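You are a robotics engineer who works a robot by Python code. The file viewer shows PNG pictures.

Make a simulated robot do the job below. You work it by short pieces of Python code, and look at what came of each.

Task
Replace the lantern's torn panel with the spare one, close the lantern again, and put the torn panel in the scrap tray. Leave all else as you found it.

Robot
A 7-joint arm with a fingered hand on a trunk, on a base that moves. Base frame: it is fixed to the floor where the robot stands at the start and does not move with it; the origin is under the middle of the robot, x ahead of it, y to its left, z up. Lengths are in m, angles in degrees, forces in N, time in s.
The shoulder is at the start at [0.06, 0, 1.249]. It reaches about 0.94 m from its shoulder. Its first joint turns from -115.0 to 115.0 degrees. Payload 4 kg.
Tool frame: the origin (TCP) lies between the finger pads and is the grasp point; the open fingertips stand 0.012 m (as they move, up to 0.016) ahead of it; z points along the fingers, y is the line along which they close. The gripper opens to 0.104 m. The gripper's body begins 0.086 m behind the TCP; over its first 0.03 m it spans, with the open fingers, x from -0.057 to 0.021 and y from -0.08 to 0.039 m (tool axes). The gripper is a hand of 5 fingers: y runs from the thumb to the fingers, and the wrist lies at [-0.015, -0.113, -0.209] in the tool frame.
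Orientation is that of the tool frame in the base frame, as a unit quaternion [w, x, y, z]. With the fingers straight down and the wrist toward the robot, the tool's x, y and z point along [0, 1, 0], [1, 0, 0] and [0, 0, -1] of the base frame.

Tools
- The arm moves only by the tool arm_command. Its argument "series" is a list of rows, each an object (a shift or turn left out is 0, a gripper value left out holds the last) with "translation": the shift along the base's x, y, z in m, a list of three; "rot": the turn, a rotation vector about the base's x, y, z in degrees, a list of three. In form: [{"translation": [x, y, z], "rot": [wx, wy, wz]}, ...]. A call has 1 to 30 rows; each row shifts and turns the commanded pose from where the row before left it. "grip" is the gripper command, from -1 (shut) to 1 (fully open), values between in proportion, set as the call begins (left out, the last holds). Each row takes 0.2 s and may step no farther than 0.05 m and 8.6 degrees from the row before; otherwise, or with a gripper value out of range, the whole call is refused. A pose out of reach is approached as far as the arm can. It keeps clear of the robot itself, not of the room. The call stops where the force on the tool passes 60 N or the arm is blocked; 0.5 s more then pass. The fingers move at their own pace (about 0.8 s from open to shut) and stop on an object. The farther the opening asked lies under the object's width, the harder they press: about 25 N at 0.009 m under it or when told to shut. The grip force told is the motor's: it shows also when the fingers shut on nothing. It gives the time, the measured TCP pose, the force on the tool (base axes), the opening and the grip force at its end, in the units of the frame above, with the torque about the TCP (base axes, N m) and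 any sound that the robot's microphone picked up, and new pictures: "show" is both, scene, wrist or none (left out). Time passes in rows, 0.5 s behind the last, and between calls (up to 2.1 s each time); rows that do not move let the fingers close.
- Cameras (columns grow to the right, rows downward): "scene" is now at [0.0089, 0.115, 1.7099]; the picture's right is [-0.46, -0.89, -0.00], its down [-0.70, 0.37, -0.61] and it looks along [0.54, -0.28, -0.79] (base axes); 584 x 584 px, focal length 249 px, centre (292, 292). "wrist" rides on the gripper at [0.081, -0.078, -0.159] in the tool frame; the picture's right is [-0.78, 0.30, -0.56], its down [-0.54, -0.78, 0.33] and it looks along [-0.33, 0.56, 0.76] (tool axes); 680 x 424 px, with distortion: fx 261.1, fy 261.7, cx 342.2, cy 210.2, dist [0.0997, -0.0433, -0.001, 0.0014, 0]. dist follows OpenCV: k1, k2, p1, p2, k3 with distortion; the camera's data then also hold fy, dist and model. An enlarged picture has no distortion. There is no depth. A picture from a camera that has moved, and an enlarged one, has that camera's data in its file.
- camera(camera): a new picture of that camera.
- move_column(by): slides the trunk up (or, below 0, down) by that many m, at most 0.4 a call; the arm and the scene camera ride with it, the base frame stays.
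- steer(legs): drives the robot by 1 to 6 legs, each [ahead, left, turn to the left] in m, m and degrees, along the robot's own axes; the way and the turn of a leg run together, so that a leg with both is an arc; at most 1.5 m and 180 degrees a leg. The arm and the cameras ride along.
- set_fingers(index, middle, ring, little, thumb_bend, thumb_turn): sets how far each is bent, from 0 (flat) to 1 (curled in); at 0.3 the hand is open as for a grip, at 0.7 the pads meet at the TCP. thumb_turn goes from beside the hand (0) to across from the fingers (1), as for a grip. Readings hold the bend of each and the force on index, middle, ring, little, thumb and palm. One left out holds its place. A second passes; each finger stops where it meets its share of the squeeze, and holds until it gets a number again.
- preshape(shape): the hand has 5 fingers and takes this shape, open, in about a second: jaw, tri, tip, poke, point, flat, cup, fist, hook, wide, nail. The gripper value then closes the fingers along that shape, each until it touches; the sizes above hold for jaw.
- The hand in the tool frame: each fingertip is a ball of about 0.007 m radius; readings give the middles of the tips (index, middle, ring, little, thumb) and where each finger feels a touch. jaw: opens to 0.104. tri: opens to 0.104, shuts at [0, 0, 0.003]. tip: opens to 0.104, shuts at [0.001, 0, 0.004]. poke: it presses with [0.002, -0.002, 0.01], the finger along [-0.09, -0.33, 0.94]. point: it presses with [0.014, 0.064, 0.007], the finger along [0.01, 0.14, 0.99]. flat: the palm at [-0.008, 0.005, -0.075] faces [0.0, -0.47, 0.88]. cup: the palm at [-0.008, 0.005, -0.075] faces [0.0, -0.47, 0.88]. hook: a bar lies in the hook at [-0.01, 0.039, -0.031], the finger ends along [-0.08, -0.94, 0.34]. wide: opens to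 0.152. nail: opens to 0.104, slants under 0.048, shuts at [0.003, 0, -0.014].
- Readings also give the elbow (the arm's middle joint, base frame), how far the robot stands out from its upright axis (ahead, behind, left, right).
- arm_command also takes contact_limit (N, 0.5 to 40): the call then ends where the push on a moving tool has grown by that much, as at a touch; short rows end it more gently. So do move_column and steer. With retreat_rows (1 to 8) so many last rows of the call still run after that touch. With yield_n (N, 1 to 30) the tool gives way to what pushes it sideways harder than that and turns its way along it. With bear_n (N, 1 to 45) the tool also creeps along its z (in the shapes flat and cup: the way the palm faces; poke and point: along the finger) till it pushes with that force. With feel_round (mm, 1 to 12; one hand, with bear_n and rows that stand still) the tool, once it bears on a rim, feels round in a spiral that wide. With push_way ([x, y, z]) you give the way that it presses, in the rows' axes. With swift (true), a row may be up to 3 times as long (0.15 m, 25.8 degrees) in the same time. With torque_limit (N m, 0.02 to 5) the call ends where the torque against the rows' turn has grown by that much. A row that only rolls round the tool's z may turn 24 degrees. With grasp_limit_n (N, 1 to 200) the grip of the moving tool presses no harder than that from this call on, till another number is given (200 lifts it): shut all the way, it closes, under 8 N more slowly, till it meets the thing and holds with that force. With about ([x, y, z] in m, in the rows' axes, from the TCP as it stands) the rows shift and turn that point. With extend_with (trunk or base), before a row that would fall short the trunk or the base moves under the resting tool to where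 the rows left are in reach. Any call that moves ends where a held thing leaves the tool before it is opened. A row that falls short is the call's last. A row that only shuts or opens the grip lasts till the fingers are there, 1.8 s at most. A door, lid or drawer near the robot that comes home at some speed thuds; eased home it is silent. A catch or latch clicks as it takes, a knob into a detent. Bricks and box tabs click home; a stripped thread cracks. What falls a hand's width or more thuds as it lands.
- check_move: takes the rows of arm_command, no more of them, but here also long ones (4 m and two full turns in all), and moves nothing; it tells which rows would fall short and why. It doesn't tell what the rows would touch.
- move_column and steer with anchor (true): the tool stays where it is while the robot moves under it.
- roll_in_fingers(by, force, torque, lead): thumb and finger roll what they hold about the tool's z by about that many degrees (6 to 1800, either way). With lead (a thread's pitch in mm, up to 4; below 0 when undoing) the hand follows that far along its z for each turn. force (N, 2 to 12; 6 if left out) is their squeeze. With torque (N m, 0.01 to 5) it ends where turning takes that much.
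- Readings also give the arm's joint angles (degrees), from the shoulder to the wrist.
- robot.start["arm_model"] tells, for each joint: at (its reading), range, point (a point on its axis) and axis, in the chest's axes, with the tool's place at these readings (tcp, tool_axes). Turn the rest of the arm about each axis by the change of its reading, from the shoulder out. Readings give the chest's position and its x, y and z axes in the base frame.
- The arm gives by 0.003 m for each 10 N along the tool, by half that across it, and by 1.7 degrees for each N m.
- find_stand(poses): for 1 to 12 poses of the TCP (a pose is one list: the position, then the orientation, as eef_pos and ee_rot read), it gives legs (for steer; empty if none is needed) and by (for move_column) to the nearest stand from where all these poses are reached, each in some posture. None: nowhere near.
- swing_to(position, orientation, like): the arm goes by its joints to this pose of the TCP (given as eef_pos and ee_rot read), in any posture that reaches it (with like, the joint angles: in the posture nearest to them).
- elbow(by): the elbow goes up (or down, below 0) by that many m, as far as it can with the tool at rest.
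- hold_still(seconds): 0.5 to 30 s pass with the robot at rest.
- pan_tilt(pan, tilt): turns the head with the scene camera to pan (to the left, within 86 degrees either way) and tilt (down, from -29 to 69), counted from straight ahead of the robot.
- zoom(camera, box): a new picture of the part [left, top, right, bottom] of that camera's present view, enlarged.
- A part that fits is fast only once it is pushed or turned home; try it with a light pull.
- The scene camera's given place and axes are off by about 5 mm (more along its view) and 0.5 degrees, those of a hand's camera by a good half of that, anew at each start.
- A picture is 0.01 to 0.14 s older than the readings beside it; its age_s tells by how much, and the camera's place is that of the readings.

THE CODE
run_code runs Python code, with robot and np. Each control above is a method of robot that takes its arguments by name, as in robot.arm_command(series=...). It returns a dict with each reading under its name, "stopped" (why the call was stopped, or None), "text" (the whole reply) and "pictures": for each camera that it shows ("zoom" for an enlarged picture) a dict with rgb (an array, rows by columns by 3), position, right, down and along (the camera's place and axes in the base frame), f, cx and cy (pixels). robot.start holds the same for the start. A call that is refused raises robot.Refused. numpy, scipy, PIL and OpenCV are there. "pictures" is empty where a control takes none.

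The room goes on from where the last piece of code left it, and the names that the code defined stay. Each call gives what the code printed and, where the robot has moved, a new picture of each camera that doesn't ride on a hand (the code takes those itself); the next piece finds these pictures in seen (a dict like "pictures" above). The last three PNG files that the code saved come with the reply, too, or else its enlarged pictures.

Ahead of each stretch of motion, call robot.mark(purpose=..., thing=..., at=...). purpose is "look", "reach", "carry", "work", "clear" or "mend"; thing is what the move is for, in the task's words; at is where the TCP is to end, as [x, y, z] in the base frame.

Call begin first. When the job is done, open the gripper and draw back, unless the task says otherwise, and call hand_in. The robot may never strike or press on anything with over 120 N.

Request:
begin()

```text
The code runs in /workdir/runs/start0.
t: 0.0
eef_pos: [0.2487, -0.5013, 1.0605]
ee_rot: [0.0, 0.707, 0.707, 0.0]
ft_force: [0.2, -0.4, 0.1]
ft_torque: [-0.01, 0.01, 0.02]
finger_gap: 0.1038
grasp_force: 0.0
shape: jaw
bend: [0.3, 0.3, 0.3, 0.3, 0.3, 0.97]
finger forces: [0.1, 0.1, 0.1, 0.1, 0.0, 0.0]
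fingertips: [[0.0058, 0.0576, 0.0031], [-0.0114, 0.0587, 0.004], [-0.029, 0.0588, 0.0004], [-0.0437, 0.0573, -0.0183], [0.0003, -0.059, 0.0021]]
joint angles: [88.6, 46.1, 10.3, 83.8, 38.5, 51.5, -106.5]
elbow: [0.0633, -0.252, 1.4906]
trunk travel left (down, up): [-0.829, 0.161]
robot x, y, heading: [-0.0011, 0.003, -0.0]
stands out: [0.325, 0.276, 0.276, 0.57]
chest position: [0.0011, -0.0014, 1.2503]
chest axes: [[1.0, 0.0, -0.0003], [0.0, 1.0, 0.0012], [0.0003, -0.0012, 1.0]]
head pan, tilt: [-27.5, 52.1]
at 0 s; pictures: scene
```

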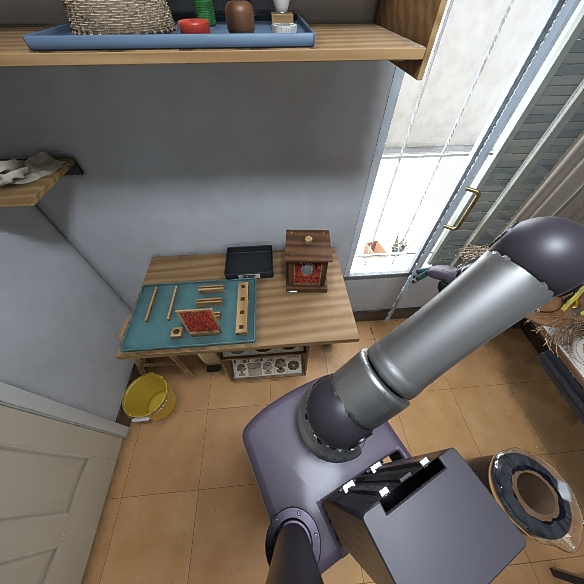

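```python
import json
print({k:v for k,v in robot.start.items() if k not in ('pictures',)})
r=robot.zoom(camera='scene',box=[110,200,370,400])
r=robot.zoom(camera='scene',box=[260,215,360,315])
r=robot.zoom(camera='scene',box=[160,265,260,365])
print(r['text'])
```

```text
{'stopped': None, 'text': 't: 0.0\neef_pos: [0.2487, -0.5013, 1.0605]\nee_rot: [0.0, 0.707, 0.707, 0.0]\nft_force: [0.2, -0.4, 0.1]\nft_torque: [-0.01, 0.01, 0.02]\nfinger_gap: 0.1038\ngrasp_force: 0.0\nshape: jaw\nbend: [0.3, 0.3, 0.3, 0.3, 0.3, 0.97]\nfinger forces: [0.1, 0.1, 0.1, 0.1, 0.0, 0.0]\nfingertips: [[0.0058, 0.0576, 0.0031], [-0.0114, 0.0587, 0.004], [-0.029, 0.0588, 0.0004], [-0.0437, 0.0573, -0.0183], [0.0003, -0.059, 0.0021]]\njoint angles: [88.6, 46.1, 10.3, 83.8, 38.5, 51.5, -106.5]\nelbow: [0.0633, -0.252, 1.4906]\ntrunk travel left (down, up): [-0.829, 0.161]\nrobot x, y, heading: [-0.0011, 0.003, -0.0]\nstands out: [0.325, 0.276, 0.276, 0.57]\nchest position: [0.0011, -0.0014, 1.2503]\nchest axes: [[1.0, 0.0, -0.0003], [0.0, 1.0, 0.0012], [0.0003, -0.0012, 1.0]]\nhead pan, tilt: [-27.5, 52.1]', 't': 0.0, 'eef_pos': [0.2487, -0.5013, 1.0605], 'ee_rot': [0.0, 0.707, 0.707, 0.0], 'ft_force': [0.2, -0.4, 0.1], 'ft_torque': [-0.01, 0.01, 0.02], 'finger_gap': 0.1038, 'grasp_force': 0.0, 'shape': 'jaw', 'bend': [0.3, 0.3, 0.3, 0.3, 0.3, 0.97], 'finger forces': [0.1, 0.1, 0.1, 0.1, 0.0, 0.0], 'fingertips': [[0.0058, 0.0576, 0.0031], [-0.0114, 0.0587, 0.004], [-0.029, 0.0588, 0.0004], [-0.0437, 0.0573, -0.0183], [0.0003, -0.059, 0.0021]], 'joint angles': [88.6, 46.1, 10.3, 83.8, 38.5, 51.5, -106.5], 'elbow': [0.0633, -0.252, 1.4906], 'trunk travel left (down, up)': [-0.829, 0.161], 'robot x, y, heading': [-0.0011, 0.003, -0.0], 'stands out': [0.325, 0.276, 0.276, 0.57], 'chest position': [0.0011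, -0.0014, 1.2503], 'chest axes': [[1.0, 0.0, -0.0003], [0.0, 1.0, 0.0012], [0.0003, -0.0012, 1.0]], 'head pan, tilt': [-27.5, 52.1], 'arm_model': {'at': [88.56, 46.12, 10.34, 83.85, 38.46, 51.49, -106.5], 'range': [[-112.0, 112.0], [-18.0, 155.0], [-147.0, 147.0], [2.0, 152.0], [-164.0, 164.0], [-115.0, 115.0], [-172.0, 172.0]], 'point': [[0.0597, 0.0014, -0.0999], [0.0597, 0.0016, 0.0001], [0.0616, -0.074, 0.073], [0.066, -0.2503, 0.243], [0.0881, -0.3345, 0.1725], [0.1351, -0.5133, 0.0226], [0.1773, -0.5134, -0.0333]], 'axis': [[0.0003, -0.0012, -1.0], [0.9997, 0.0252, 0.0002], [0.018, -0.7197, 0.694], [0.9803, 0.1493, 0.1294], [0.1975, -0.7512, -0.6298], [0.7656, -0.2831, 0.5778], [0.6021, -0.0012, -0.7984]], 'slides': [False, False, False, False, False, False, False], 'tcp': [0.2487, -0.4986, -0.1866], 'tool_axes': [[0.0, 1.0, -0.0015], [1.0, 0.0, 0.0004], [0.0004, -0.0015, -1.0]]}}
5.84 times; it has an f, cx and cy of its own
at 0 s; pictures: 002_zoom.png, 003_zoom.png, 004_zoom.png
```

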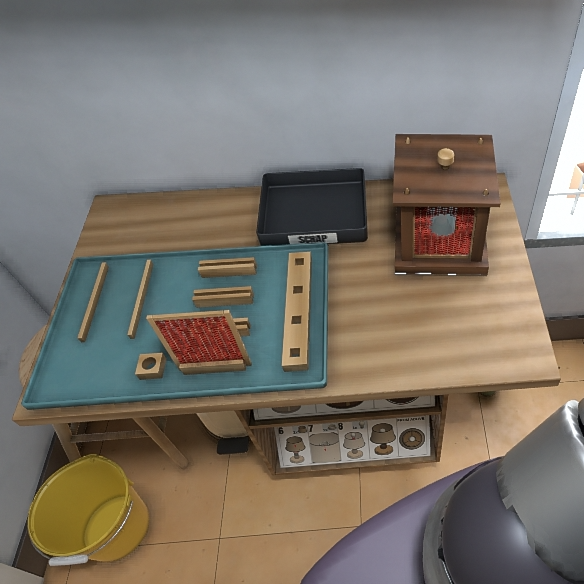

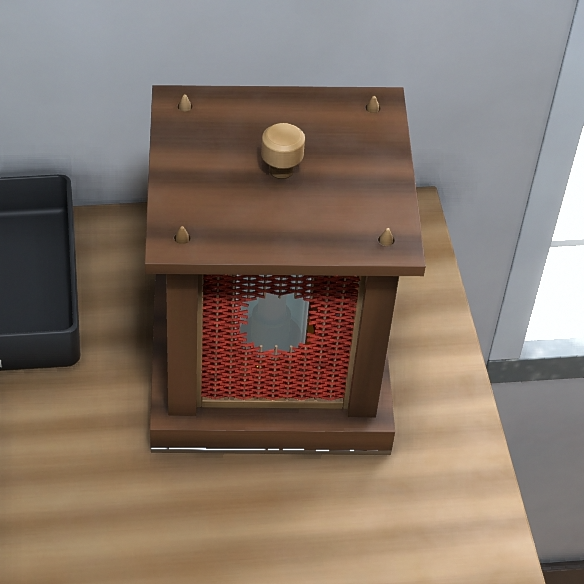

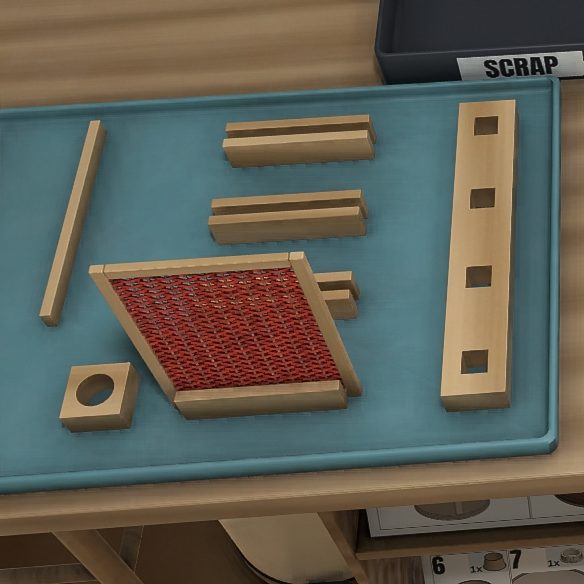

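```python
from PIL import Image
import cv2
P={}
def Z(name,box,cam='scene'):
    r=robot.zoom(camera=cam,box=box); P[name]=r['pictures']['zoom']; return P[name]
def ray(p,u,v):
    d=np.array(p['along'])+np.array(p['right'])*(u-p['cx'])/p['f']+np.array(p['down'])*(v-p['cy'])/p['f']
    return np.array(p['position']),d/np.linalg.norm(d)
def onz(p,u,v,z):
    o,d=ray(p,u,v); return o+d*(z-o[2])/d[2]
def proj(p,X):
    X=np.array(X)-np.array(p['position']); z=X@np.array(p['along'])
    return np.array([p['cx']+p['f']*(X@np.array(p['right']))/z,p['cy']+p['f']*(X@np.array(p['down']))/z])
np.set_printoptions(precision=4,suppress=True,linewidth=160)
a=Z('a_all',[110,200,370,400]); print({k:v for k,v in a.items() if k!='rgb'})
Z('a_lan',[260,215,360,315]); Z('a_spare',[160,265,260,365]); Z('a_tray',[205,210,305,310])
for z in (0.6,0.7,0.75,0.8):
    print(z,[onz(a,u,v,z) for u,v in [(12,418),(559,379),(506,173),(95,196)]])
Z('a_under',[200,320,330,420])
Z('a_right',[330,200,584,450])
```

```text
{'position': array([0.0089, 0.115 , 1.7099]), 'right': array([-0.462 , -0.8869, -0.001 ]), 'down': array([-0.7003,  0.3655, -0.6131]), 'along': array([ 0.5441, -0.2826, -0.79  ]), 'f': 559.2, 'cx': 408.8, 'cy': 274.0, 'age_s': 0.039}
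0.6 [array([0.8193, 0.6316, 0.6   ]), array([ 0.3626, -0.4393,  0.6   ]), array([ 0.9732, -0.7063,  0.6   ]), array([1.4296, 0.3738, 0.6   ])]
0.7 [array([0.7463, 0.585 , 0.7   ]), array([ 0.3307, -0.3894,  0.7   ]), array([ 0.8863, -0.6323,  0.7   ]), array([1.3016, 0.3504, 0.7   ])]
0.75 [array([0.7098, 0.5618, 0.75  ]), array([ 0.3148, -0.3644,  0.75  ]), array([ 0.8428, -0.5953,  0.75  ]), array([1.2376, 0.3388, 0.75  ])]
0.8 [array([0.6733, 0.5385, 0.8   ]), array([ 0.2989, -0.3394,  0.8   ]), array([ 0.7994, -0.5583,  0.8   ]), array([1.1736, 0.3271, 0.8   ])]
at 0 s; pictures: 008_zoom.png, 009_zoom.png, 010_zoom.png
```

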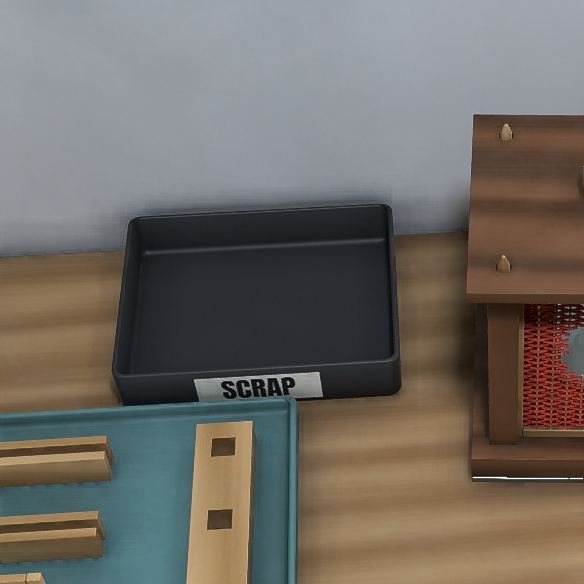

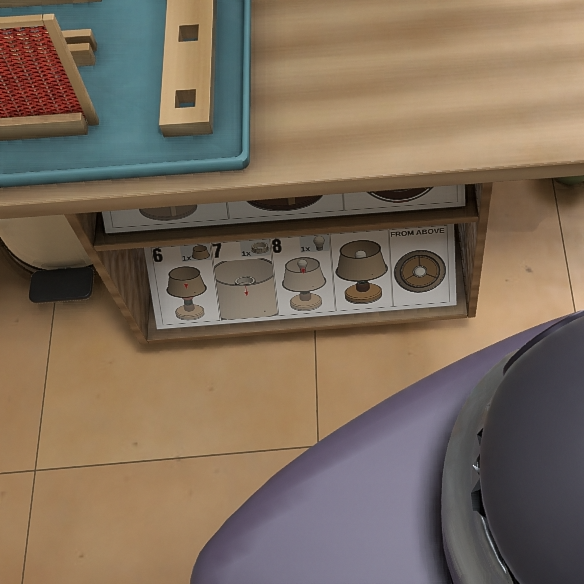

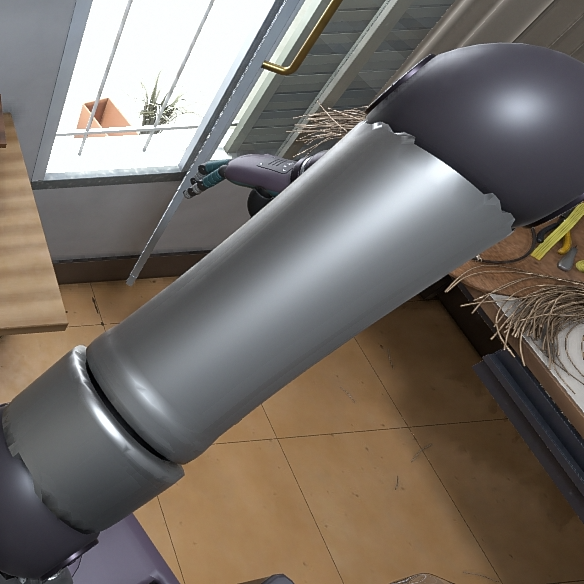

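```python
r=robot.camera(camera='wrist'); w=r['pictures']['wrist']; P['w0']=w
print({k:v for k,v in w.items() if k!='rgb'})
Image.fromarray(w['rgb']).resize((1360,848),Image.LANCZOS).save('w0.png')
```

```text
{'position': array([ 0.171 , -0.4205,  1.22  ]), 'right': array([ 0.2981, -0.7761,  0.5558]), 'down': array([-0.7758, -0.5362, -0.3325]), 'along': array([ 0.5561, -0.3321, -0.7619]), 'f': 261.1, 'cx': 342.2, 'cy': 210.2, 'fy': 261.7, 'dist': array([ 0.0997, -0.0433, -0.001 ,  0.0014,  0.    ]), 'model': 'radial', 'age_s': 0.026}
at 0 s; pictures: w0.png
```

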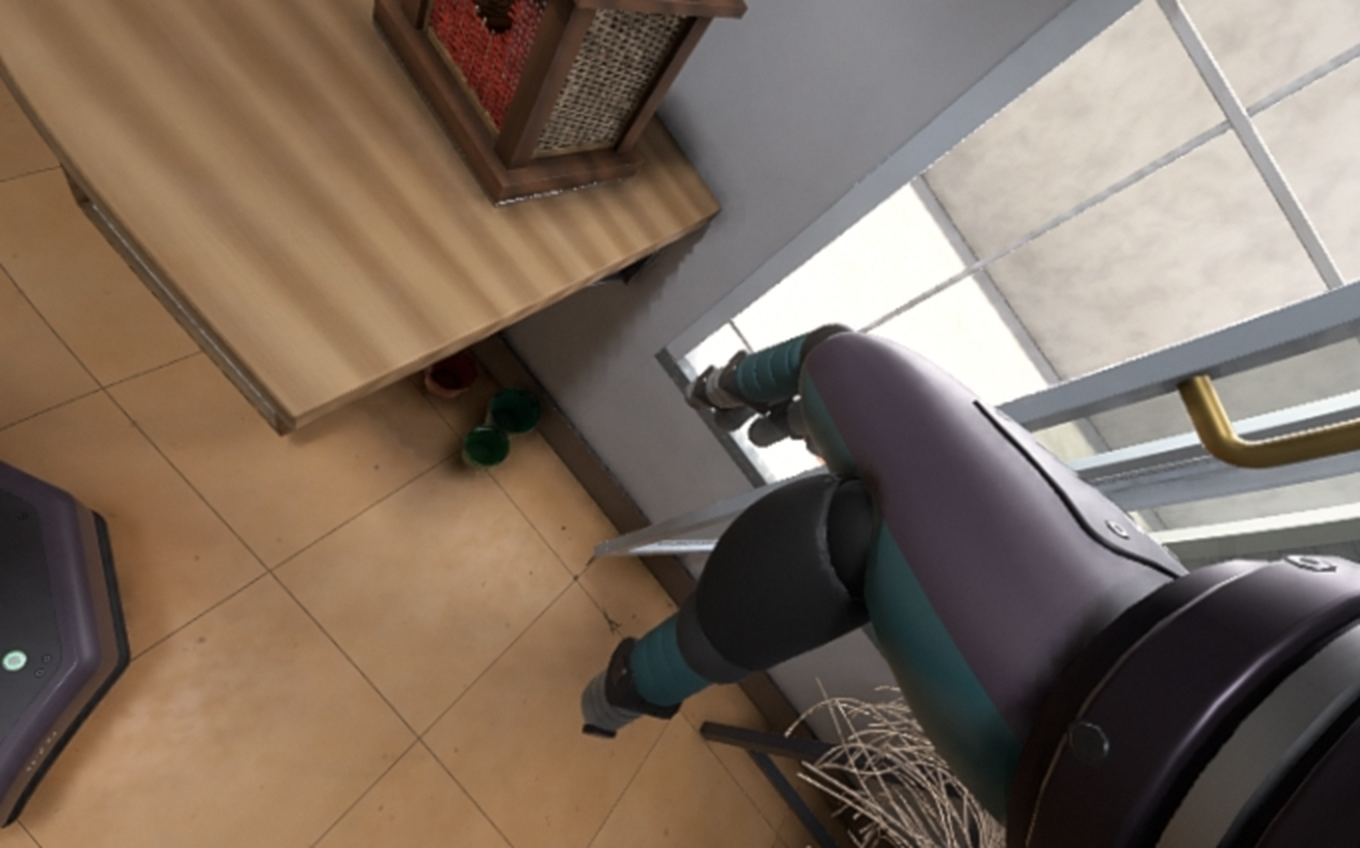

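```python
Z('w0_lan',[180,0,390,130],'wrist')
Z('w0_cor',[90,160,210,240],'wrist')
Z('a_cor',[310,300,380,370])
for k in ('w0_lan','w0_cor'): print(P[k]['rgb'].shape,{kk:v for kk,v in P[k].items() if kk!='rgb'})
```

```text
(423, 680, 3) {'position': array([ 0.171 , -0.4205,  1.22  ]), 'right': array([ 0.2981, -0.7761,  0.5558]), 'down': array([-0.7758, -0.5362, -0.3325]), 'along': array([ 0.5561, -0.3321, -0.7619]), 'f': 870.5, 'cx': 522.8, 'cy': 674.0, 'age_s': 0.026}
(423, 680, 3) {'position': array([ 0.171 , -0.4205,  1.22  ]), 'right': array([ 0.2981, -0.7761,  0.5558]), 'down': array([-0.7758, -0.5362, -0.3325]), 'along': array([ 0.5561, -0.3321, -0.7619]), 'f': 1416.1, 'cx': 1341.9, 'cy': 265.0, 'age_s': 0.026}
at 0 s; pictures: 012_zoom.png, 013_zoom.png, 014_zoom.png
```

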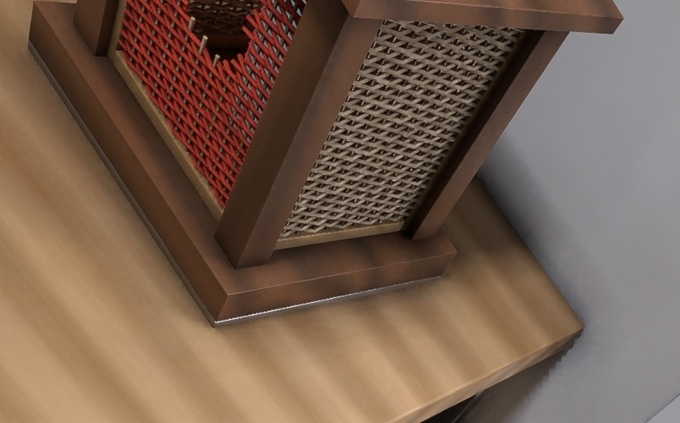

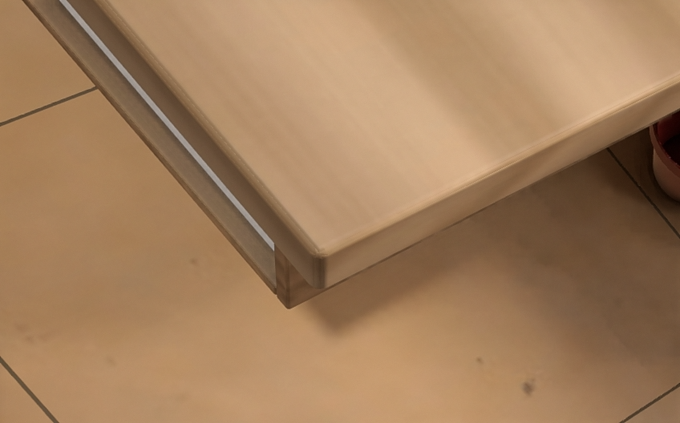

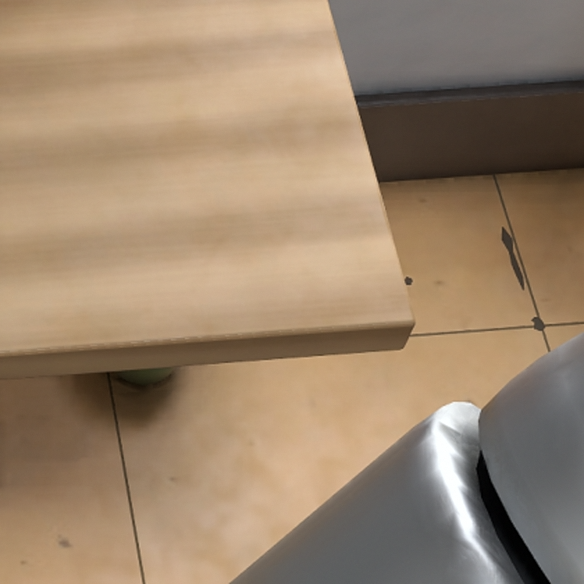

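```python
def tri(*obs):
    A=np.zeros((3,3));b=np.zeros(3);R=[]
    for p,u,v in obs:
        o,d=ray(P[p] if isinstance(p,str) else p,u,v);M=np.eye(3)-np.outer(d,d);A+=M;b+=M@o;R.append((o,M))
    X=np.linalg.solve(A,b)
    return X,np.array([np.linalg.norm(M@(X-o)) for o,M in R])
print('table FR',tri(('a_cor',413,323),('w0_cor',321,254)))
print('table BR',tri(('a_lan',437,187),('w0_lan',582,327)))
print('base FR top',tri(('a_lan',394,432),('w0_lan',228,294)))
print('base FR bot',tri(('a_lan',392,454),('w0_lan',214,327)))
print('base FL top',tri(('a_lan',149,430),('w0_lan',35,2)))
print('base FL bot',tri(('a_lan',151,452),('w0_lan',28,47)))
print('roof FR bot',tri(('a_lan',424,275),('w0_lan',353,18)))
print('post FR bot',tri(('a_lan',377,417),('w0_lan',237,268)))
print('post FR bot l',tri(('a_lan',349,417),('w0_lan',215,237)))
```

```text
table FR (array([ 0.295 , -0.3381,  0.8073]), array([0.0004, 0.0004]))
table BR (array([ 0.7834, -0.5407,  0.815 ]), array([0.0041, 0.0041]))
base FR top (array([ 0.5479, -0.3431,  0.8402]), array([0.0018, 0.0018]))
base FR bot (array([ 0.5463, -0.3438,  0.8141]), array([0.0018, 0.0018]))
base FL top (array([ 0.637 , -0.1786,  0.8378]), array([0.0025, 0.0025]))
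base FL bot (array([ 0.6356, -0.179 ,  0.8114]), array([0.0027, 0.0027]))
roof FR bot (array([ 0.5482, -0.3444,  1.007 ]), array([0.0029, 0.0029]))
post FR bot (array([ 0.565 , -0.3383,  0.8428]), array([0.0016, 0.0016]))
post FR bot l (array([ 0.5755, -0.3197,  0.8414]), array([0.0019, 0.0019]))
at 0 s; pictures: none, as the robot has not moved
```

```python
Z('a_roof',[280,222,338,280]); Z('a_sp2',[170,295,228,353]); Z('a_shelf',[200,0,460,260])
n=np.array([0.9235,-0.383,0])
s=robot.start
r=robot.camera(camera='scene'); P['s0']=r['pictures']['scene']
def onplane(p,u,v,n,c):
    o,d=ray(p,u,v); return o+d*(c-o@n)/(d@n)
for uv in [(392,62),(420,78),(375,22),(300,62)]:
    print(uv,onplane(P['s0'],*uv,n,0.94))
```

```text
(392, 62) [ 0.7622 -0.6165  1.542 ]
(420, 78) [ 0.7226 -0.712   1.5028]
(375, 22) [ 0.7907 -0.5478  1.6245]
(300, 62) [ 0.8688 -0.3593  1.5463]
at 0 s; pictures: 015_zoom.png, 016_zoom.png, 017_zoom.png
```

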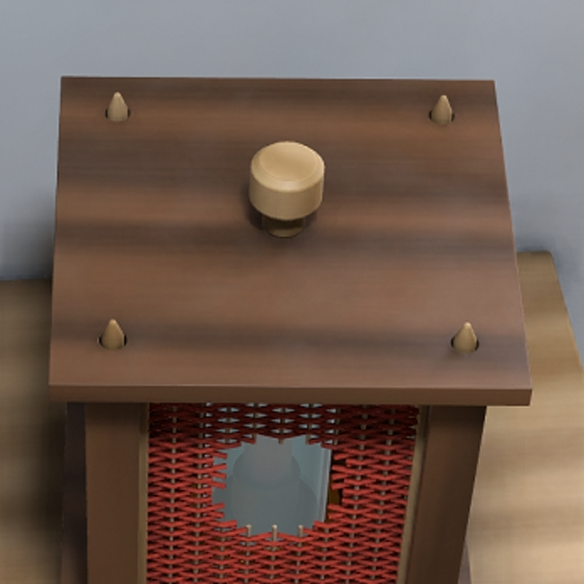

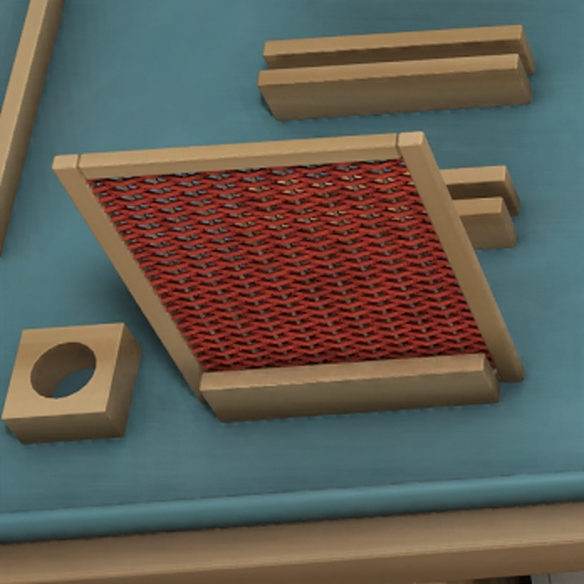

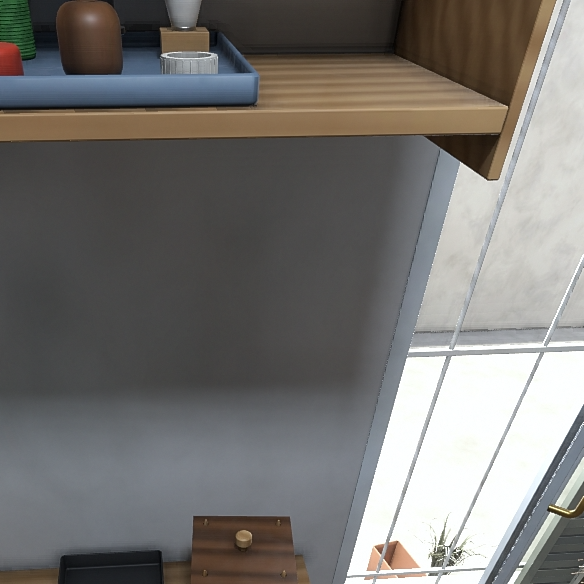

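```python
zr=1.016
c=[onz(P['a_roof'],u,v,zr) for u,v in [(61,76),(494,80),(531,389),(49,385)]]
c=np.array(c);print(c);print([np.linalg.norm(c[i]-c[(i+1)%4]) for i in range(4)],c.mean(0))
for i in range(4):
    d=c[(i+1)%4]-c[i];print(np.degrees(np.arctan2(d[1],d[0])))
h=np.array([onz(P['a_roof'],u,v,zr) for u,v in [(118,114),(441,116),(464,344),(112,341)]]);print(h,h.mean(0),[np.linalg.norm(h[i]-h[(i+1)%4]) for i in range(4)])
def height_at(p,u,v,xy):
    o,d=ray(p,u,v);t=((np.array(xy[:2])-o[:2])@d[:2])/(d[:2]@d[:2]);return o+t*d
C=c.mean(0)
print('knob top',height_at(P['a_roof'],287,163,C),'head bottom',height_at(P['a_roof'],286,192,C))
print('pin tips',[height_at(P['a_roof'],u,v,h[i]) for i,(u,v) in enumerate([(118,93),(444,95),(467,323),(113,320)])])
print('roof bot',height_at(P['a_roof'],530,405,c[2]))
zt=0.811
print('spare')
zm=zt+0.004
a=P['a_sp2']
b=onz(a,524,379,zm);print('panel bottom R front',b); 
print('top R front',height_at(a,423,143,b))
zs=height_at(a,423,143,b)[2]
t=np.array([onz(a,u,v,zs) for u,v in [(53,156),(420,131),(423,143),(55,169)]]);print(t,np.linalg.norm(t[0]-t[1]),np.linalg.norm(t[1]-t[2]));d=t[1]-t[0];print(np.degrees(np.arctan2(d[1],d[0])))
hb=np.array([onz(a,u,v,zm) for u,v in [(221,422),(499,401)]]);print('holder',hb,np.linalg.norm(hb[0]-hb[1]),height_at(a,483,372,hb[1]));d=hb[1]-hb[0];print(np.degrees(np.arctan2(d[1],d[0])))
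a=P['a_tray']
b=onz(a,401,392,zt);print('tray FR bot',b,height_at(a,398,359,b))
zz=height_at(a,398,359,b)[2]
t=np.array([onz(a,u,v,zz) for u,v in [(127,217),(392,203),(400,360),(111,375)]]);print(t,t.mean(0),[np.linalg.norm(t[i]-t[(i+1)%4]) for i in range(4)]);d=t[2]-t[3];print(np.degrees(np.arctan2(d[1],d[0])))
a=P['a_all']
print('mat',[onz(a,u,v,zt+0.01) for u,v in [(22,405),(327,386),(327,244),(72,258)]])
print('table',[onz(a,u,v,zt) for u,v in [(12,418),(559,379),(506,173),(95,196)]])
```

```text
[[ 0.806  -0.2702  1.016 ]
 [ 0.7164 -0.4356  1.016 ]
 [ 0.5508 -0.3461  1.016 ]
 [ 0.6394 -0.1812  1.016 ]]
[np.float64(0.18814249153083668), np.float64(0.1883068597831581), np.float64(0.1872179675163854), np.float64(0.18889615715412944)] [ 0.6781 -0.3083  1.016 ]
-118.42038264876518
151.6237355991507
61.759053796182094
-28.095696192347884
[[ 0.7718 -0.2803  1.016 ]
 [ 0.7065 -0.4024  1.016 ]
 [ 0.5839 -0.3364  1.016 ]
 [ 0.6497 -0.2142  1.016 ]] [ 0.678  -0.3083  1.016 ] [np.float64(0.13839593380838847), np.float64(0.13920210259219465), np.float64(0.13884392537405096), np.float64(0.1388756294256249)]
knob top [ 0.6782 -0.3082  1.0479] head bottom [ 0.678  -0.3085  1.0329]
pin tips [array([ 0.7718, -0.2803,  1.0272]), array([ 0.7064, -0.4025,  1.0272]), array([ 0.5839, -0.3364,  1.0273]), array([ 0.6495, -0.2145,  1.0273])]
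roof bot [ 0.5503 -0.3467  1.0074]
spare
panel bottom R front [0.5717 0.1414 0.815 ]
top R front [0.5718 0.1391 0.9828]
[[0.626  0.2547 0.9828]
 [0.5772 0.1386 0.9828]
 [0.5718 0.1391 0.9828]
 [0.6202 0.2552 0.9828]] 0.1258883377253514 0.005443129840839413
-112.78420877818536
holder [[0.6088 0.2539 0.815 ]
 [0.5668 0.1533 0.815 ]] 0.10902089352024529 [0.5668 0.154  0.8394]
-112.6526771317373
tray FR bot [ 0.7487 -0.1703  0.811 ] [ 0.7488 -0.1703  0.8509]
[[ 1.0096 -0.0316  0.8509]
 [ 0.9193 -0.2435  0.8509]
 [ 0.747  -0.1713  0.8509]
 [ 0.8384  0.0384  0.8509]] [ 0.8786 -0.102   0.8509] [np.float64(0.23031393762128446), np.float64(0.18677435279423202), np.float64(0.22874777524871126), np.float64(0.18494070833749401)]
-113.54290537528463
mat [array([0.6755, 0.5118, 0.821 ]), array([0.4681, 0.0374, 0.821 ]), array([ 0.7713, -0.0875,  0.821 ]), array([0.979 , 0.3927, 0.821 ])]
table [array([0.6652, 0.5334, 0.811 ]), array([ 0.2953, -0.3339,  0.811 ]), array([ 0.7898, -0.5502,  0.811 ]), array([1.1595, 0.3246, 0.811 ])]
at 0 s; pictures: none, as the robot has not moved
```

```python
from scipy.spatial.transform import Rotation as Rot
from scipy.optimize import least_squares
def ray(p,u,v):
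    if 'dist' in p and p['dist'] is not None:
        K=np.array([[p['f'],0,p['cx']],[0,p['fy'],p['cy']],[0,0,1]])
        x,y=cv2.undistortPoints(np.array([[[u,v]]],float),K,np.array(p['dist']))[0,0]
    else: x,y=(u-p['cx'])/p['f'],(v-p['cy'])/p['f']
    d=np.array(p['along'])+np.array(p['right'])*x+np.array(p['down'])*y
    return np.array(p['position']),d/np.linalg.norm(d)
th=np.radians(-22.9);n=np.array([np.cos(th),np.sin(th),0]);tt=np.array([-np.sin(th),np.cos(th),0]);up=np.array([0,0,1.])
def nt(X): return np.array([X@n,X@tt,X[2]])
def W(a,b,z): return a*n+b*tt+z*up
X,e=tri(('a_under',476,317),('w0_cor',290,308));print('unit corner',nt(X),e)
print('unit L', nt(onz(P['a_under'],148,343,X[2])))
X,e=tri(('a_right',131,285),('w0',597/2,553/2));print('sash',nt(X),e)
print('table',[nt(onz(P['a_all'],u,v,zt)) for u,v in [(12,418),(559,379),(506,173),(95,196)]])
print('floor things',[nt(onz(P['a_all'],u,v,0)) for u,v in [(185,465),(235,453),(100,560),(145,520)]])
print('floor things .3',[nt(onz(P['a_all'],u,v,0.25)) for u,v in [(130,500),(60,565)]])
print('base corner',nt(onz(P['w0'],130/2,660/2,0.1)),onz(P['w0'],130/2,660/2,0.1),onz(P['w0'],100/2,515/2,0.1))
print('chest',onz(P['s0'],244,432,1.1),onz(P['s0'],300,385,1.1),onz(P['s0'],410,452,1.1))
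print('door',[nt(onz(P['s0'],u,v,0)) for u,v in [(128,428),(85,583)]])
for k,X in dict(lan=C,tray=np.array([0.8786,-0.102,0.85]),spare=np.array([0.599,0.197,0.983])).items(): print(k,nt(X))
AM=robot.start['arm_model']
def fk(q):
    R=np.eye(3);p=np.zeros(3);pts=[]
    for i in range(7):
        a=np.array(AM['axis'][i]);a=a/np.linalg.norm(a);o=np.array(AM['point'][i])
        pts.append(R@o+p)
        Ri=Rot.from_rotvec(a*np.radians(q[i]-AM['at'][i])).as_matrix()
        p=R@(o-Ri@o)+p;R=R@Ri
    return R@np.array(AM['tcp'])+p,R@np.array(AM['tool_axes']).T,np.array(pts)
print(fk(AM['at']))
```

```text
unit corner [ 0.5005 -0.0208  0.1473] [0.0002 0.0002]
unit L [0.5015 0.4357 0.1473]
sash [ 0.6207 -0.4584  0.5442] [0.0019 0.0019]
table [array([0.4053, 0.7502, 0.811 ]), array([ 0.402 , -0.1927,  0.811 ]), array([ 0.9417, -0.1995,  0.811 ]), array([0.9418, 0.7502, 0.811 ])]
floor things [array([0.6044, 0.7465, 0.    ]), array([0.6297, 0.598 , 0.    ]), array([0.3556, 0.9382, 0.    ]), array([0.4522, 0.8356, 0.    ])]
floor things .3 [array([0.4323, 0.7769, 0.25  ]), array([0.2949, 0.9083, 0.25  ])]
base corner [ 0.1984 -0.1924  0.1   ] [ 0.1079 -0.2544  0.1   ] [ 0.2546 -0.1024  0.1   ]
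chest [0.1376 0.1655 1.1   ] [0.1691 0.0105 1.1   ] [-0.0554 -0.126   1.1   ]
door [array([0.3196, 1.0873, 0.    ]), array([-0.3114,  1.0804,  0.    ])]
lan [ 0.7447 -0.0201  1.016 ]
tray [0.849  0.2479 0.85  ]
spare [0.4751 0.4146 0.983 ]
(array([ 0.2487, -0.4986, -0.1866]), array([[ 0.    ,  1.    ,  0.0004],
       [ 1.    ,  0.    , -0.0015],
       [-0.0015,  0.0004, -1.    ]]), array([[ 0.0597,  0.0014, -0.0999],
       [ 0.0597,  0.0016,  0.0001],
       [ 0.0616, -0.074 ,  0.073 ],
       [ 0.066 , -0.2503,  0.243 ],
       [ 0.0881, -0.3345,  0.1725],
       [ 0.1351, -0.5133,  0.0226],
       [ 0.1773, -0.5134, -0.0333]]))
at 0 s; pictures: none, as the robot has not moved
```

```python
from scipy.spatial.transform import Slerp
R0=np.array([[0,1,0],[1,0,0],[0,0,-1.]])
def Rt(yaw,tilt=0,roll=0):
    return Rot.from_euler('z',yaw,degrees=True)*Rot.from_euler('y',-tilt,degrees=True)*Rot.from_euler('x',roll,degrees=True)*Rot.from_matrix(R0)
def q2R(q): return Rot.from_quat([q[1],q[2],q[3],q[0]])
def R2q(R): x=R.as_quat(); return [x[3],x[0],x[1],x[2]]
S={'last':robot.start}
def cur():
    r=S['last']; return np.array(r['eef_pos']),q2R(r['ee_rot'])
def rows_between(poses):
    out=[]
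    for (p0,r0),(p1,r1) in zip(poses[:-1],poses[1:]):
        out.append({'translation':[float(x) for x in p1-p0],'rot':[float(x) for x in np.degrees((r1*r0.inv()).as_rotvec())]})
    return out
def path(wps,v=0.04,w=7.0,blend=0.04,start=None,ramp=2.5):
    """smooth path through waypoints, corners rounded, eased in and out"""
    pts=[start or cur()]+[(np.array(p,float),r) for p,r in wps]
    Pp=[pts[0][0]];Rr=[pts[0][1]]
    for (p0,r0),(p1,r1) in zip(pts[:-1],pts[1:]):
        L=max(np.linalg.norm(p1-p0),np.degrees((r1*r0.inv()).magnitude())/w*v,1e-6);k=max(2,int(L/0.001))
        sl=Slerp([0,1],Rot.concatenate([r0,r1]))
        for s in np.linspace(0,1,k+1)[1:]: Pp.append(p0+(p1-p0)*s);Rr.append(sl(s))
    Pp=np.array(Pp);Q=np.array([r.as_quat() for r in Rr])
    for i in range(1,len(Q)):
        if Q[i]@Q[i-1]<0:Q[i]*=-1
    N=len(Pp);b=int(blend/0.001);P2=Pp.copy();Q2=Q.copy()
    for i in range(N):
        h=min(b,i,N-1-i);P2[i]=Pp[i-h:i+h+1].mean(0);Q2[i]=Q[i-h:i+h+1].mean(0)
    R2=Rot.from_quat(Q2)
    ds=np.maximum(np.linalg.norm(np.diff(P2,axis=0),axis=1)/v,np.degrees((R2[1:]*R2[:-1].inv()).magnitude())/w)+1e-9
    s=np.r_[0,np.cumsum(ds)];T=s[-1]
    m=1
    while True:
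        wts=np.minimum(1,np.minimum(np.arange(1,m+1),np.arange(m,0,-1))/ramp)
        if wts.sum()>=T:break
        m+=1
    ss=np.r_[0,np.cumsum(wts)]/wts.sum()*T
    sl=Slerp(s,R2)
    poses=[(np.array([np.interp(x,s,P2[:,j]) for j in range(3)]),sl(min(x,T))) for x in ss]
    return rows_between(poses)
KEYS=('t','eef_pos','ft_force','ft_torque','finger_gap','grasp_force','finger forces','stopped')
def rep(r,full=False):
    S['last']=r
    if full: print(r['text'])
    else: print({k:r.get(k) for k in KEYS}, 'ypr',ypr(q2R(r['ee_rot'])))
    return r
def ypr(R):
    e=(R*Rot.from_matrix(R0).inv()).as_euler('ZYX',degrees=True);return np.array([e[0],-e[1],e[2]]).round(2)
def go(rows,full=False,**kw):
    r=robot.arm_command(series=rows,**kw);return rep(r,full)
still=lambda k:[{'translation':[0,0,0]} for _ in range(k)]
YL=-28.25
seq=[(np.array([0.678,-0.308,1.13]),Rt(YL)),(np.array([0.678,-0.308,1.042]),Rt(YL)),(W(0.53,0.05,1.1),Rt(YL)),(W(0.53,0.05,0.845),Rt(YL)),(W(0.53,0.05,1.1),Rt(YL)),
 (W(0.675,-0.013,1.0),Rt(YL)),(W(0.675,-0.013,1.2),Rt(YL)),(W(0.78,0.248,1.1),Rt(-23.5,30)),(W(0.78,0.248,0.87),Rt(-23.5,50)),(W(0.6,0.3,1.1),Rt(-23)),(W(0.475,0.415,1.05),Rt(-23)),(W(0.475,0.415,0.975),Rt(-23)),(W(0.475,0.415,1.2),Rt(-23)),(W(0.675,-0.013,1.2),Rt(YL))]
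r=robot.check_move(series=rows_between([cur()]+seq));print(r)
```

```text
{'stopped': None, 'text': 'every row is in reach\nfingertips at the last pose, as now bent (base frame): [[0.671, -0.296, 1.198], [0.664, -0.311, 1.197], [0.656, -0.326, 1.201], [0.647, -0.338, 1.22], [0.565, -0.246, 1.199]]', 'every row is in reach': '', 'fingertips at the last pose, as now bent (base frame)': [[0.671, -0.296, 1.198], [0.664, -0.311, 1.197], [0.656, -0.326, 1.201], [0.647, -0.338, 1.22], [0.565, -0.246, 1.199]], 'pictures': {}}
at 0 s; pictures: scene
```

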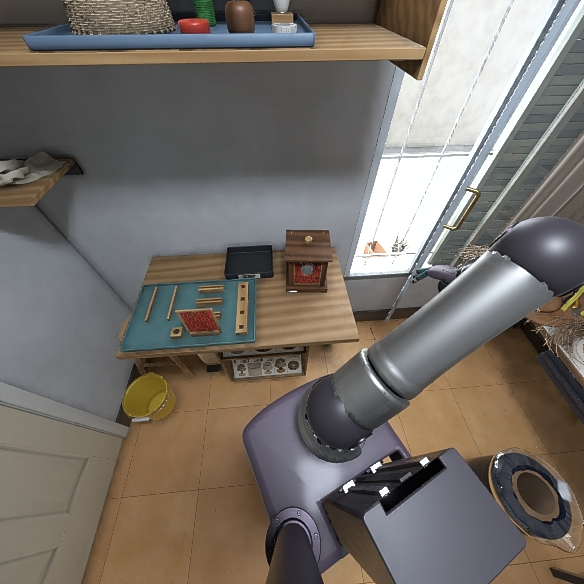

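```python
G=lambda g: float(np.clip(2*g/0.104-1,-1,1))
LOG={}
def snap(name,r=None):
    if r is None or 'wrist' not in r['pictures']: r2=robot.camera(camera='wrist')
    else: r2=r
    P[name]=r2['pictures']['wrist'];LOG[name]=cur()
    Image.fromarray(P[name]['rgb']).resize((1360,848),Image.LANCZOS).save(name+'.png')
robot.mark(purpose='reach',thing="lantern's roof knob",at=[0.678,-0.308,1.042])
rep(robot.preshape(shape='tri'))
rows=path([([0.45,-0.39,1.13],Rt(-16)),([0.675,-0.308,1.115],Rt(YL))],v=0.045,blend=0.08)
print(len(rows))
r=go(rows,grip=G(0.062),full=True)
snap('w1')
```

```text
{'t': 0.9, 'eef_pos': [0.2485, -0.5011, 1.0609], 'ft_force': [-0.6, -0.4, 0.3], 'ft_torque': [0.01, 0.04, 0.0], 'finger_gap': 0.102, 'grasp_force': 0.2, 'finger forces': [0.0, 0.0, 0.0, 0.0, 0.0, 0.0], 'stopped': None} ypr [ 0. -0.  0.]
13
t: 4.7
eef_pos: [0.6747, -0.3086, 1.1162]
ee_rot: [-0.001, 0.858, 0.514, 0.002]
ft_force: [0.3, -0.6, -0.2]
ft_torque: [0.0, -0.01, 0.05]
finger_gap: 0.061
grasp_force: 0.0
shape: tri
bend: [0.46, 0.46, 0.95, 0.96, 0.47, 1.0]
finger forces: [0.0, 0.0, 0.0, 0.0, 0.1, 0.0]
fingertips: [[0.009, 0.0381, 0.0048], [-0.0098, 0.0376, 0.0033], [-0.0248, -0.0065, -0.0539], [-0.0361, -0.0078, -0.0625], [0.0004, -0.0384, 0.0027]]
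joint angles: [17.8, 49.0, -18.1, 69.1, 26.5, 27.8, -16.7]
elbow: [0.3119, -0.0807, 1.4761]
joints allow a turn about the tool's z of: [90.0, -80.0]
trunk travel left (down, up): [-0.829, 0.161]
robot x, y, heading: [-0.0011, 0.003, -0.0]
stands out: [0.735, 0.276, 0.276, 0.374]
chest position: [0.0025, -0.0009, 1.2486]
chest axes: [[1.0, 0.0, -0.0019], [0.0, 1.0, 0.0002], [0.0019, -0.0002, 1.0]]
head pan, tilt: [-27.5, 52.1]
at 5 s; pictures: scene, w1.png
```

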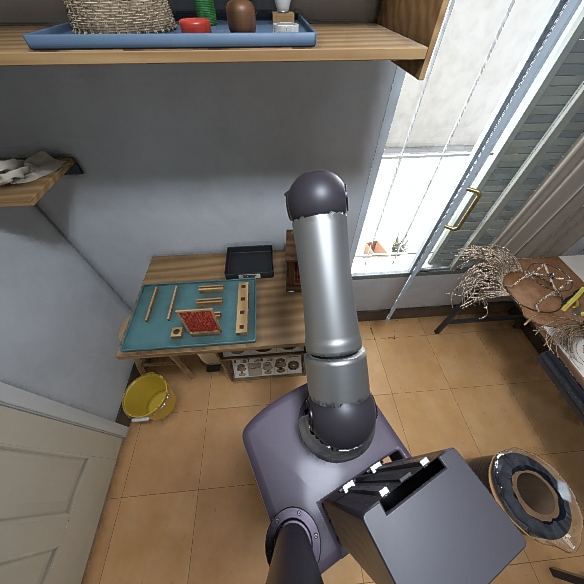

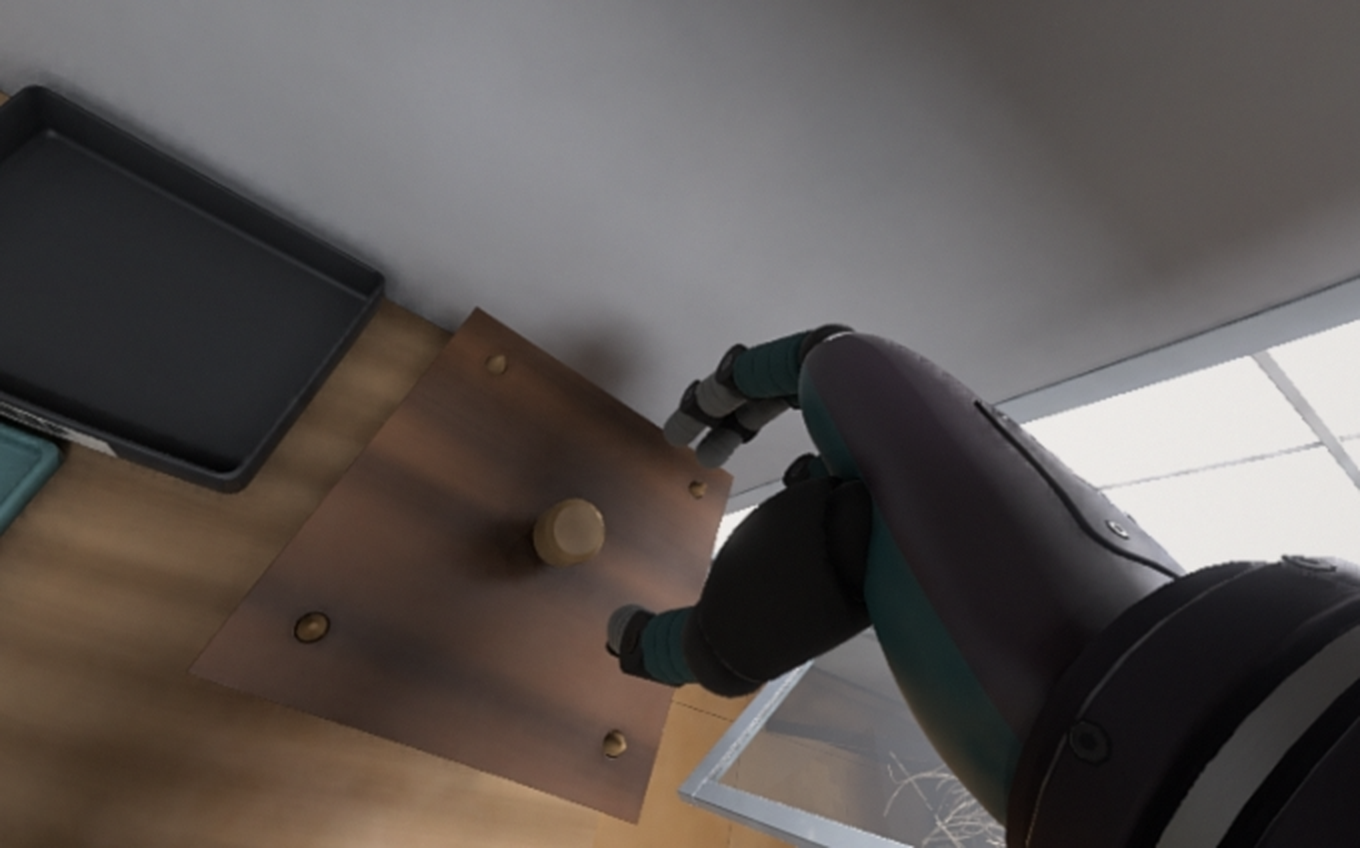

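```python
Z('w1_roof',[80,140,400,424],'wrist'); Z('w1_knob',[250,200,380,340],'wrist'); Z('w1_tray',[0,30,250,260],'wrist')
for k in ('w1_roof','w1_knob','w1_tray'): print(P[k]['rgb'].shape,{kk:v for kk,v in P[k].items() if kk!='rgb'})
print([proj(P['w1_roof'],x) for x in c])
p,R=cur()
print([proj(P['w1_knob'],p+R.apply(f)) for f in S['last']['fingertips']])
print(proj(P['w1_knob'],[0.678,-0.3083,1.048]))
```

```text
(423, 680, 3) {'position': array([ 0.6423, -0.1992,  1.2735]), 'right': array([-0.1061, -0.8273,  0.5516]), 'down': array([-0.9367, -0.103 , -0.3346]), 'along': array([ 0.3336, -0.5522, -0.764 ]), 'f': 404.5, 'cx': 490.0, 'cy': 107.1, 'age_s': 0.029}
(423, 680, 3) {'position': array([ 0.6423, -0.1992,  1.2735]), 'right': array([-0.1061, -0.8273,  0.5516]), 'down': array([-0.9367, -0.103 , -0.3346]), 'along': array([ 0.3336, -0.5522, -0.764 ]), 'f': 806.1, 'cx': 422.6, 'cy': 31.4, 'age_s': 0.029}
(423, 680, 3) {'position': array([ 0.6423, -0.1992,  1.2735]), 'right': array([-0.1061, -0.8273,  0.5516]), 'down': array([-0.9367, -0.103 , -0.3346]), 'along': array([ 0.3336, -0.5522, -0.764 ]), 'f': 489.1, 'cx': 704.4, 'cy': 331.4, 'age_s': 0.029}
[array([349.8008,  23.754 ]), array([542.5083, 154.2777]), array([472.3963, 412.9812]), array([149.0648, 296.6344])]
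[array([430.0085,  34.1133]), array([486.3842,  70.7839]), array([670.0159, 208.0915]), array([745.8612, 234.5172]), array([362.107 , 331.6931])]
[297.5639 207.0053]
at 5 s; pictures: 025_zoom.png, 026_zoom.png, 027_zoom.png
```

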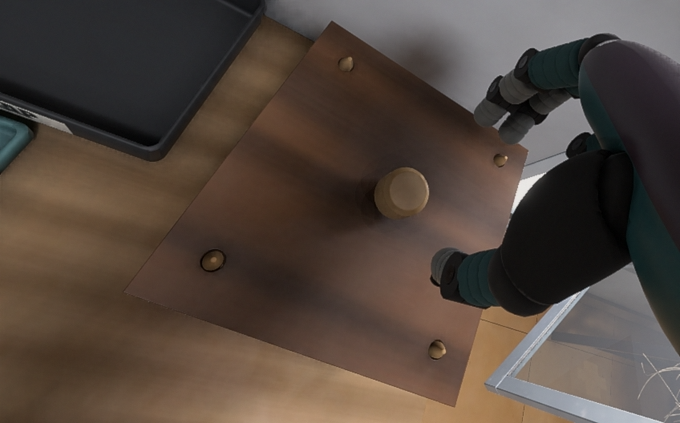

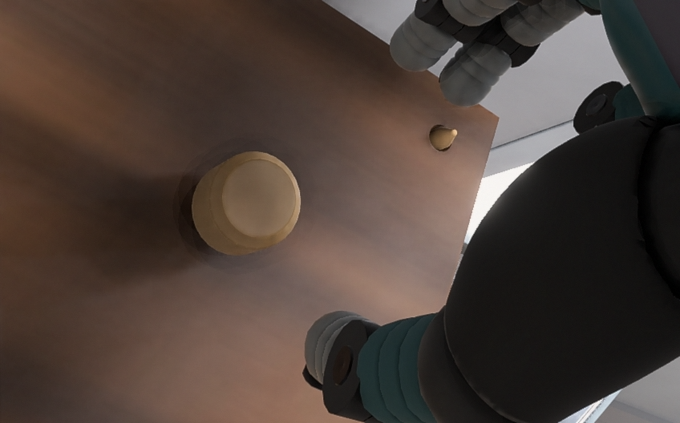

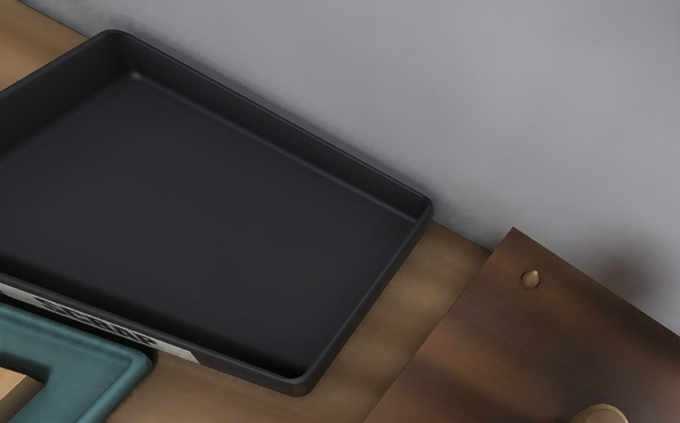

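```python
Z('w1_fing',[310,180,410,243],'wrist'); Z('w1_th',[270,290,370,353],'wrist'); Z('w1_k6',[235,235,335,298],'wrist')
def brt(im,g=0.6): return (255*(im/255.)**g).astype(np.uint8)
def show(name,pts=(),sc=2,g=0.7,crop=None,fn=None,lines=(),circ=()):
    im=brt(P[name]['rgb'],g)
    x0,y0=0,0
    if crop: x0,y0=crop[:2]; im=im[crop[1]:crop[3],crop[0]:crop[2]]
    im=cv2.resize(im,None,fx=sc,fy=sc,interpolation=cv2.INTER_CUBIC).copy()
    T=lambda q:(int(round(((q[0]-x0+0.5)*sc-0.5)*16)),int(round(((q[1]-y0+0.5)*sc-0.5)*16)))
    for q in pts: cv2.circle(im,T(q),24,(0,255,0),-1,cv2.LINE_AA,4)
    for a,b in lines: cv2.line(im,T(a),T(b),(0,255,255),1,cv2.LINE_AA,4)
    for q,rr in circ: cv2.circle(im,T(q),int(rr*sc*16),(255,255,0),1,cv2.LINE_AA,4)
    Image.fromarray(im).save(fn or name+'_v.png')
p,R=cur();LOG['w1_tips']=np.array(S['last']['fingertips'])
for k in ('w1_fing','w1_th'):
    q=[proj(P[k],p+R.apply(f)) for f in S['last']['fingertips']];print(k,P[k]['f'],q)
    show(k,q)
show('w1_k6')
```

```text
w1_fing 1762.5 [array([237.4984, 208.8324]), array([360.7613, 289.0111]), array([762.2633, 589.2277]), array([928.0956, 647.0062]), array([ 89.0348, 859.4767])]
w1_th 1798.2 [array([ 507.0265, -532.2474]), array([ 632.7861, -450.4447]), array([1042.4207, -144.1471]), array([1211.6119,  -85.1983]), array([355.5557, 131.5759])]
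at 5 s; pictures: w1_fing_v.png, w1_th_v.png, w1_k6_v.png
```

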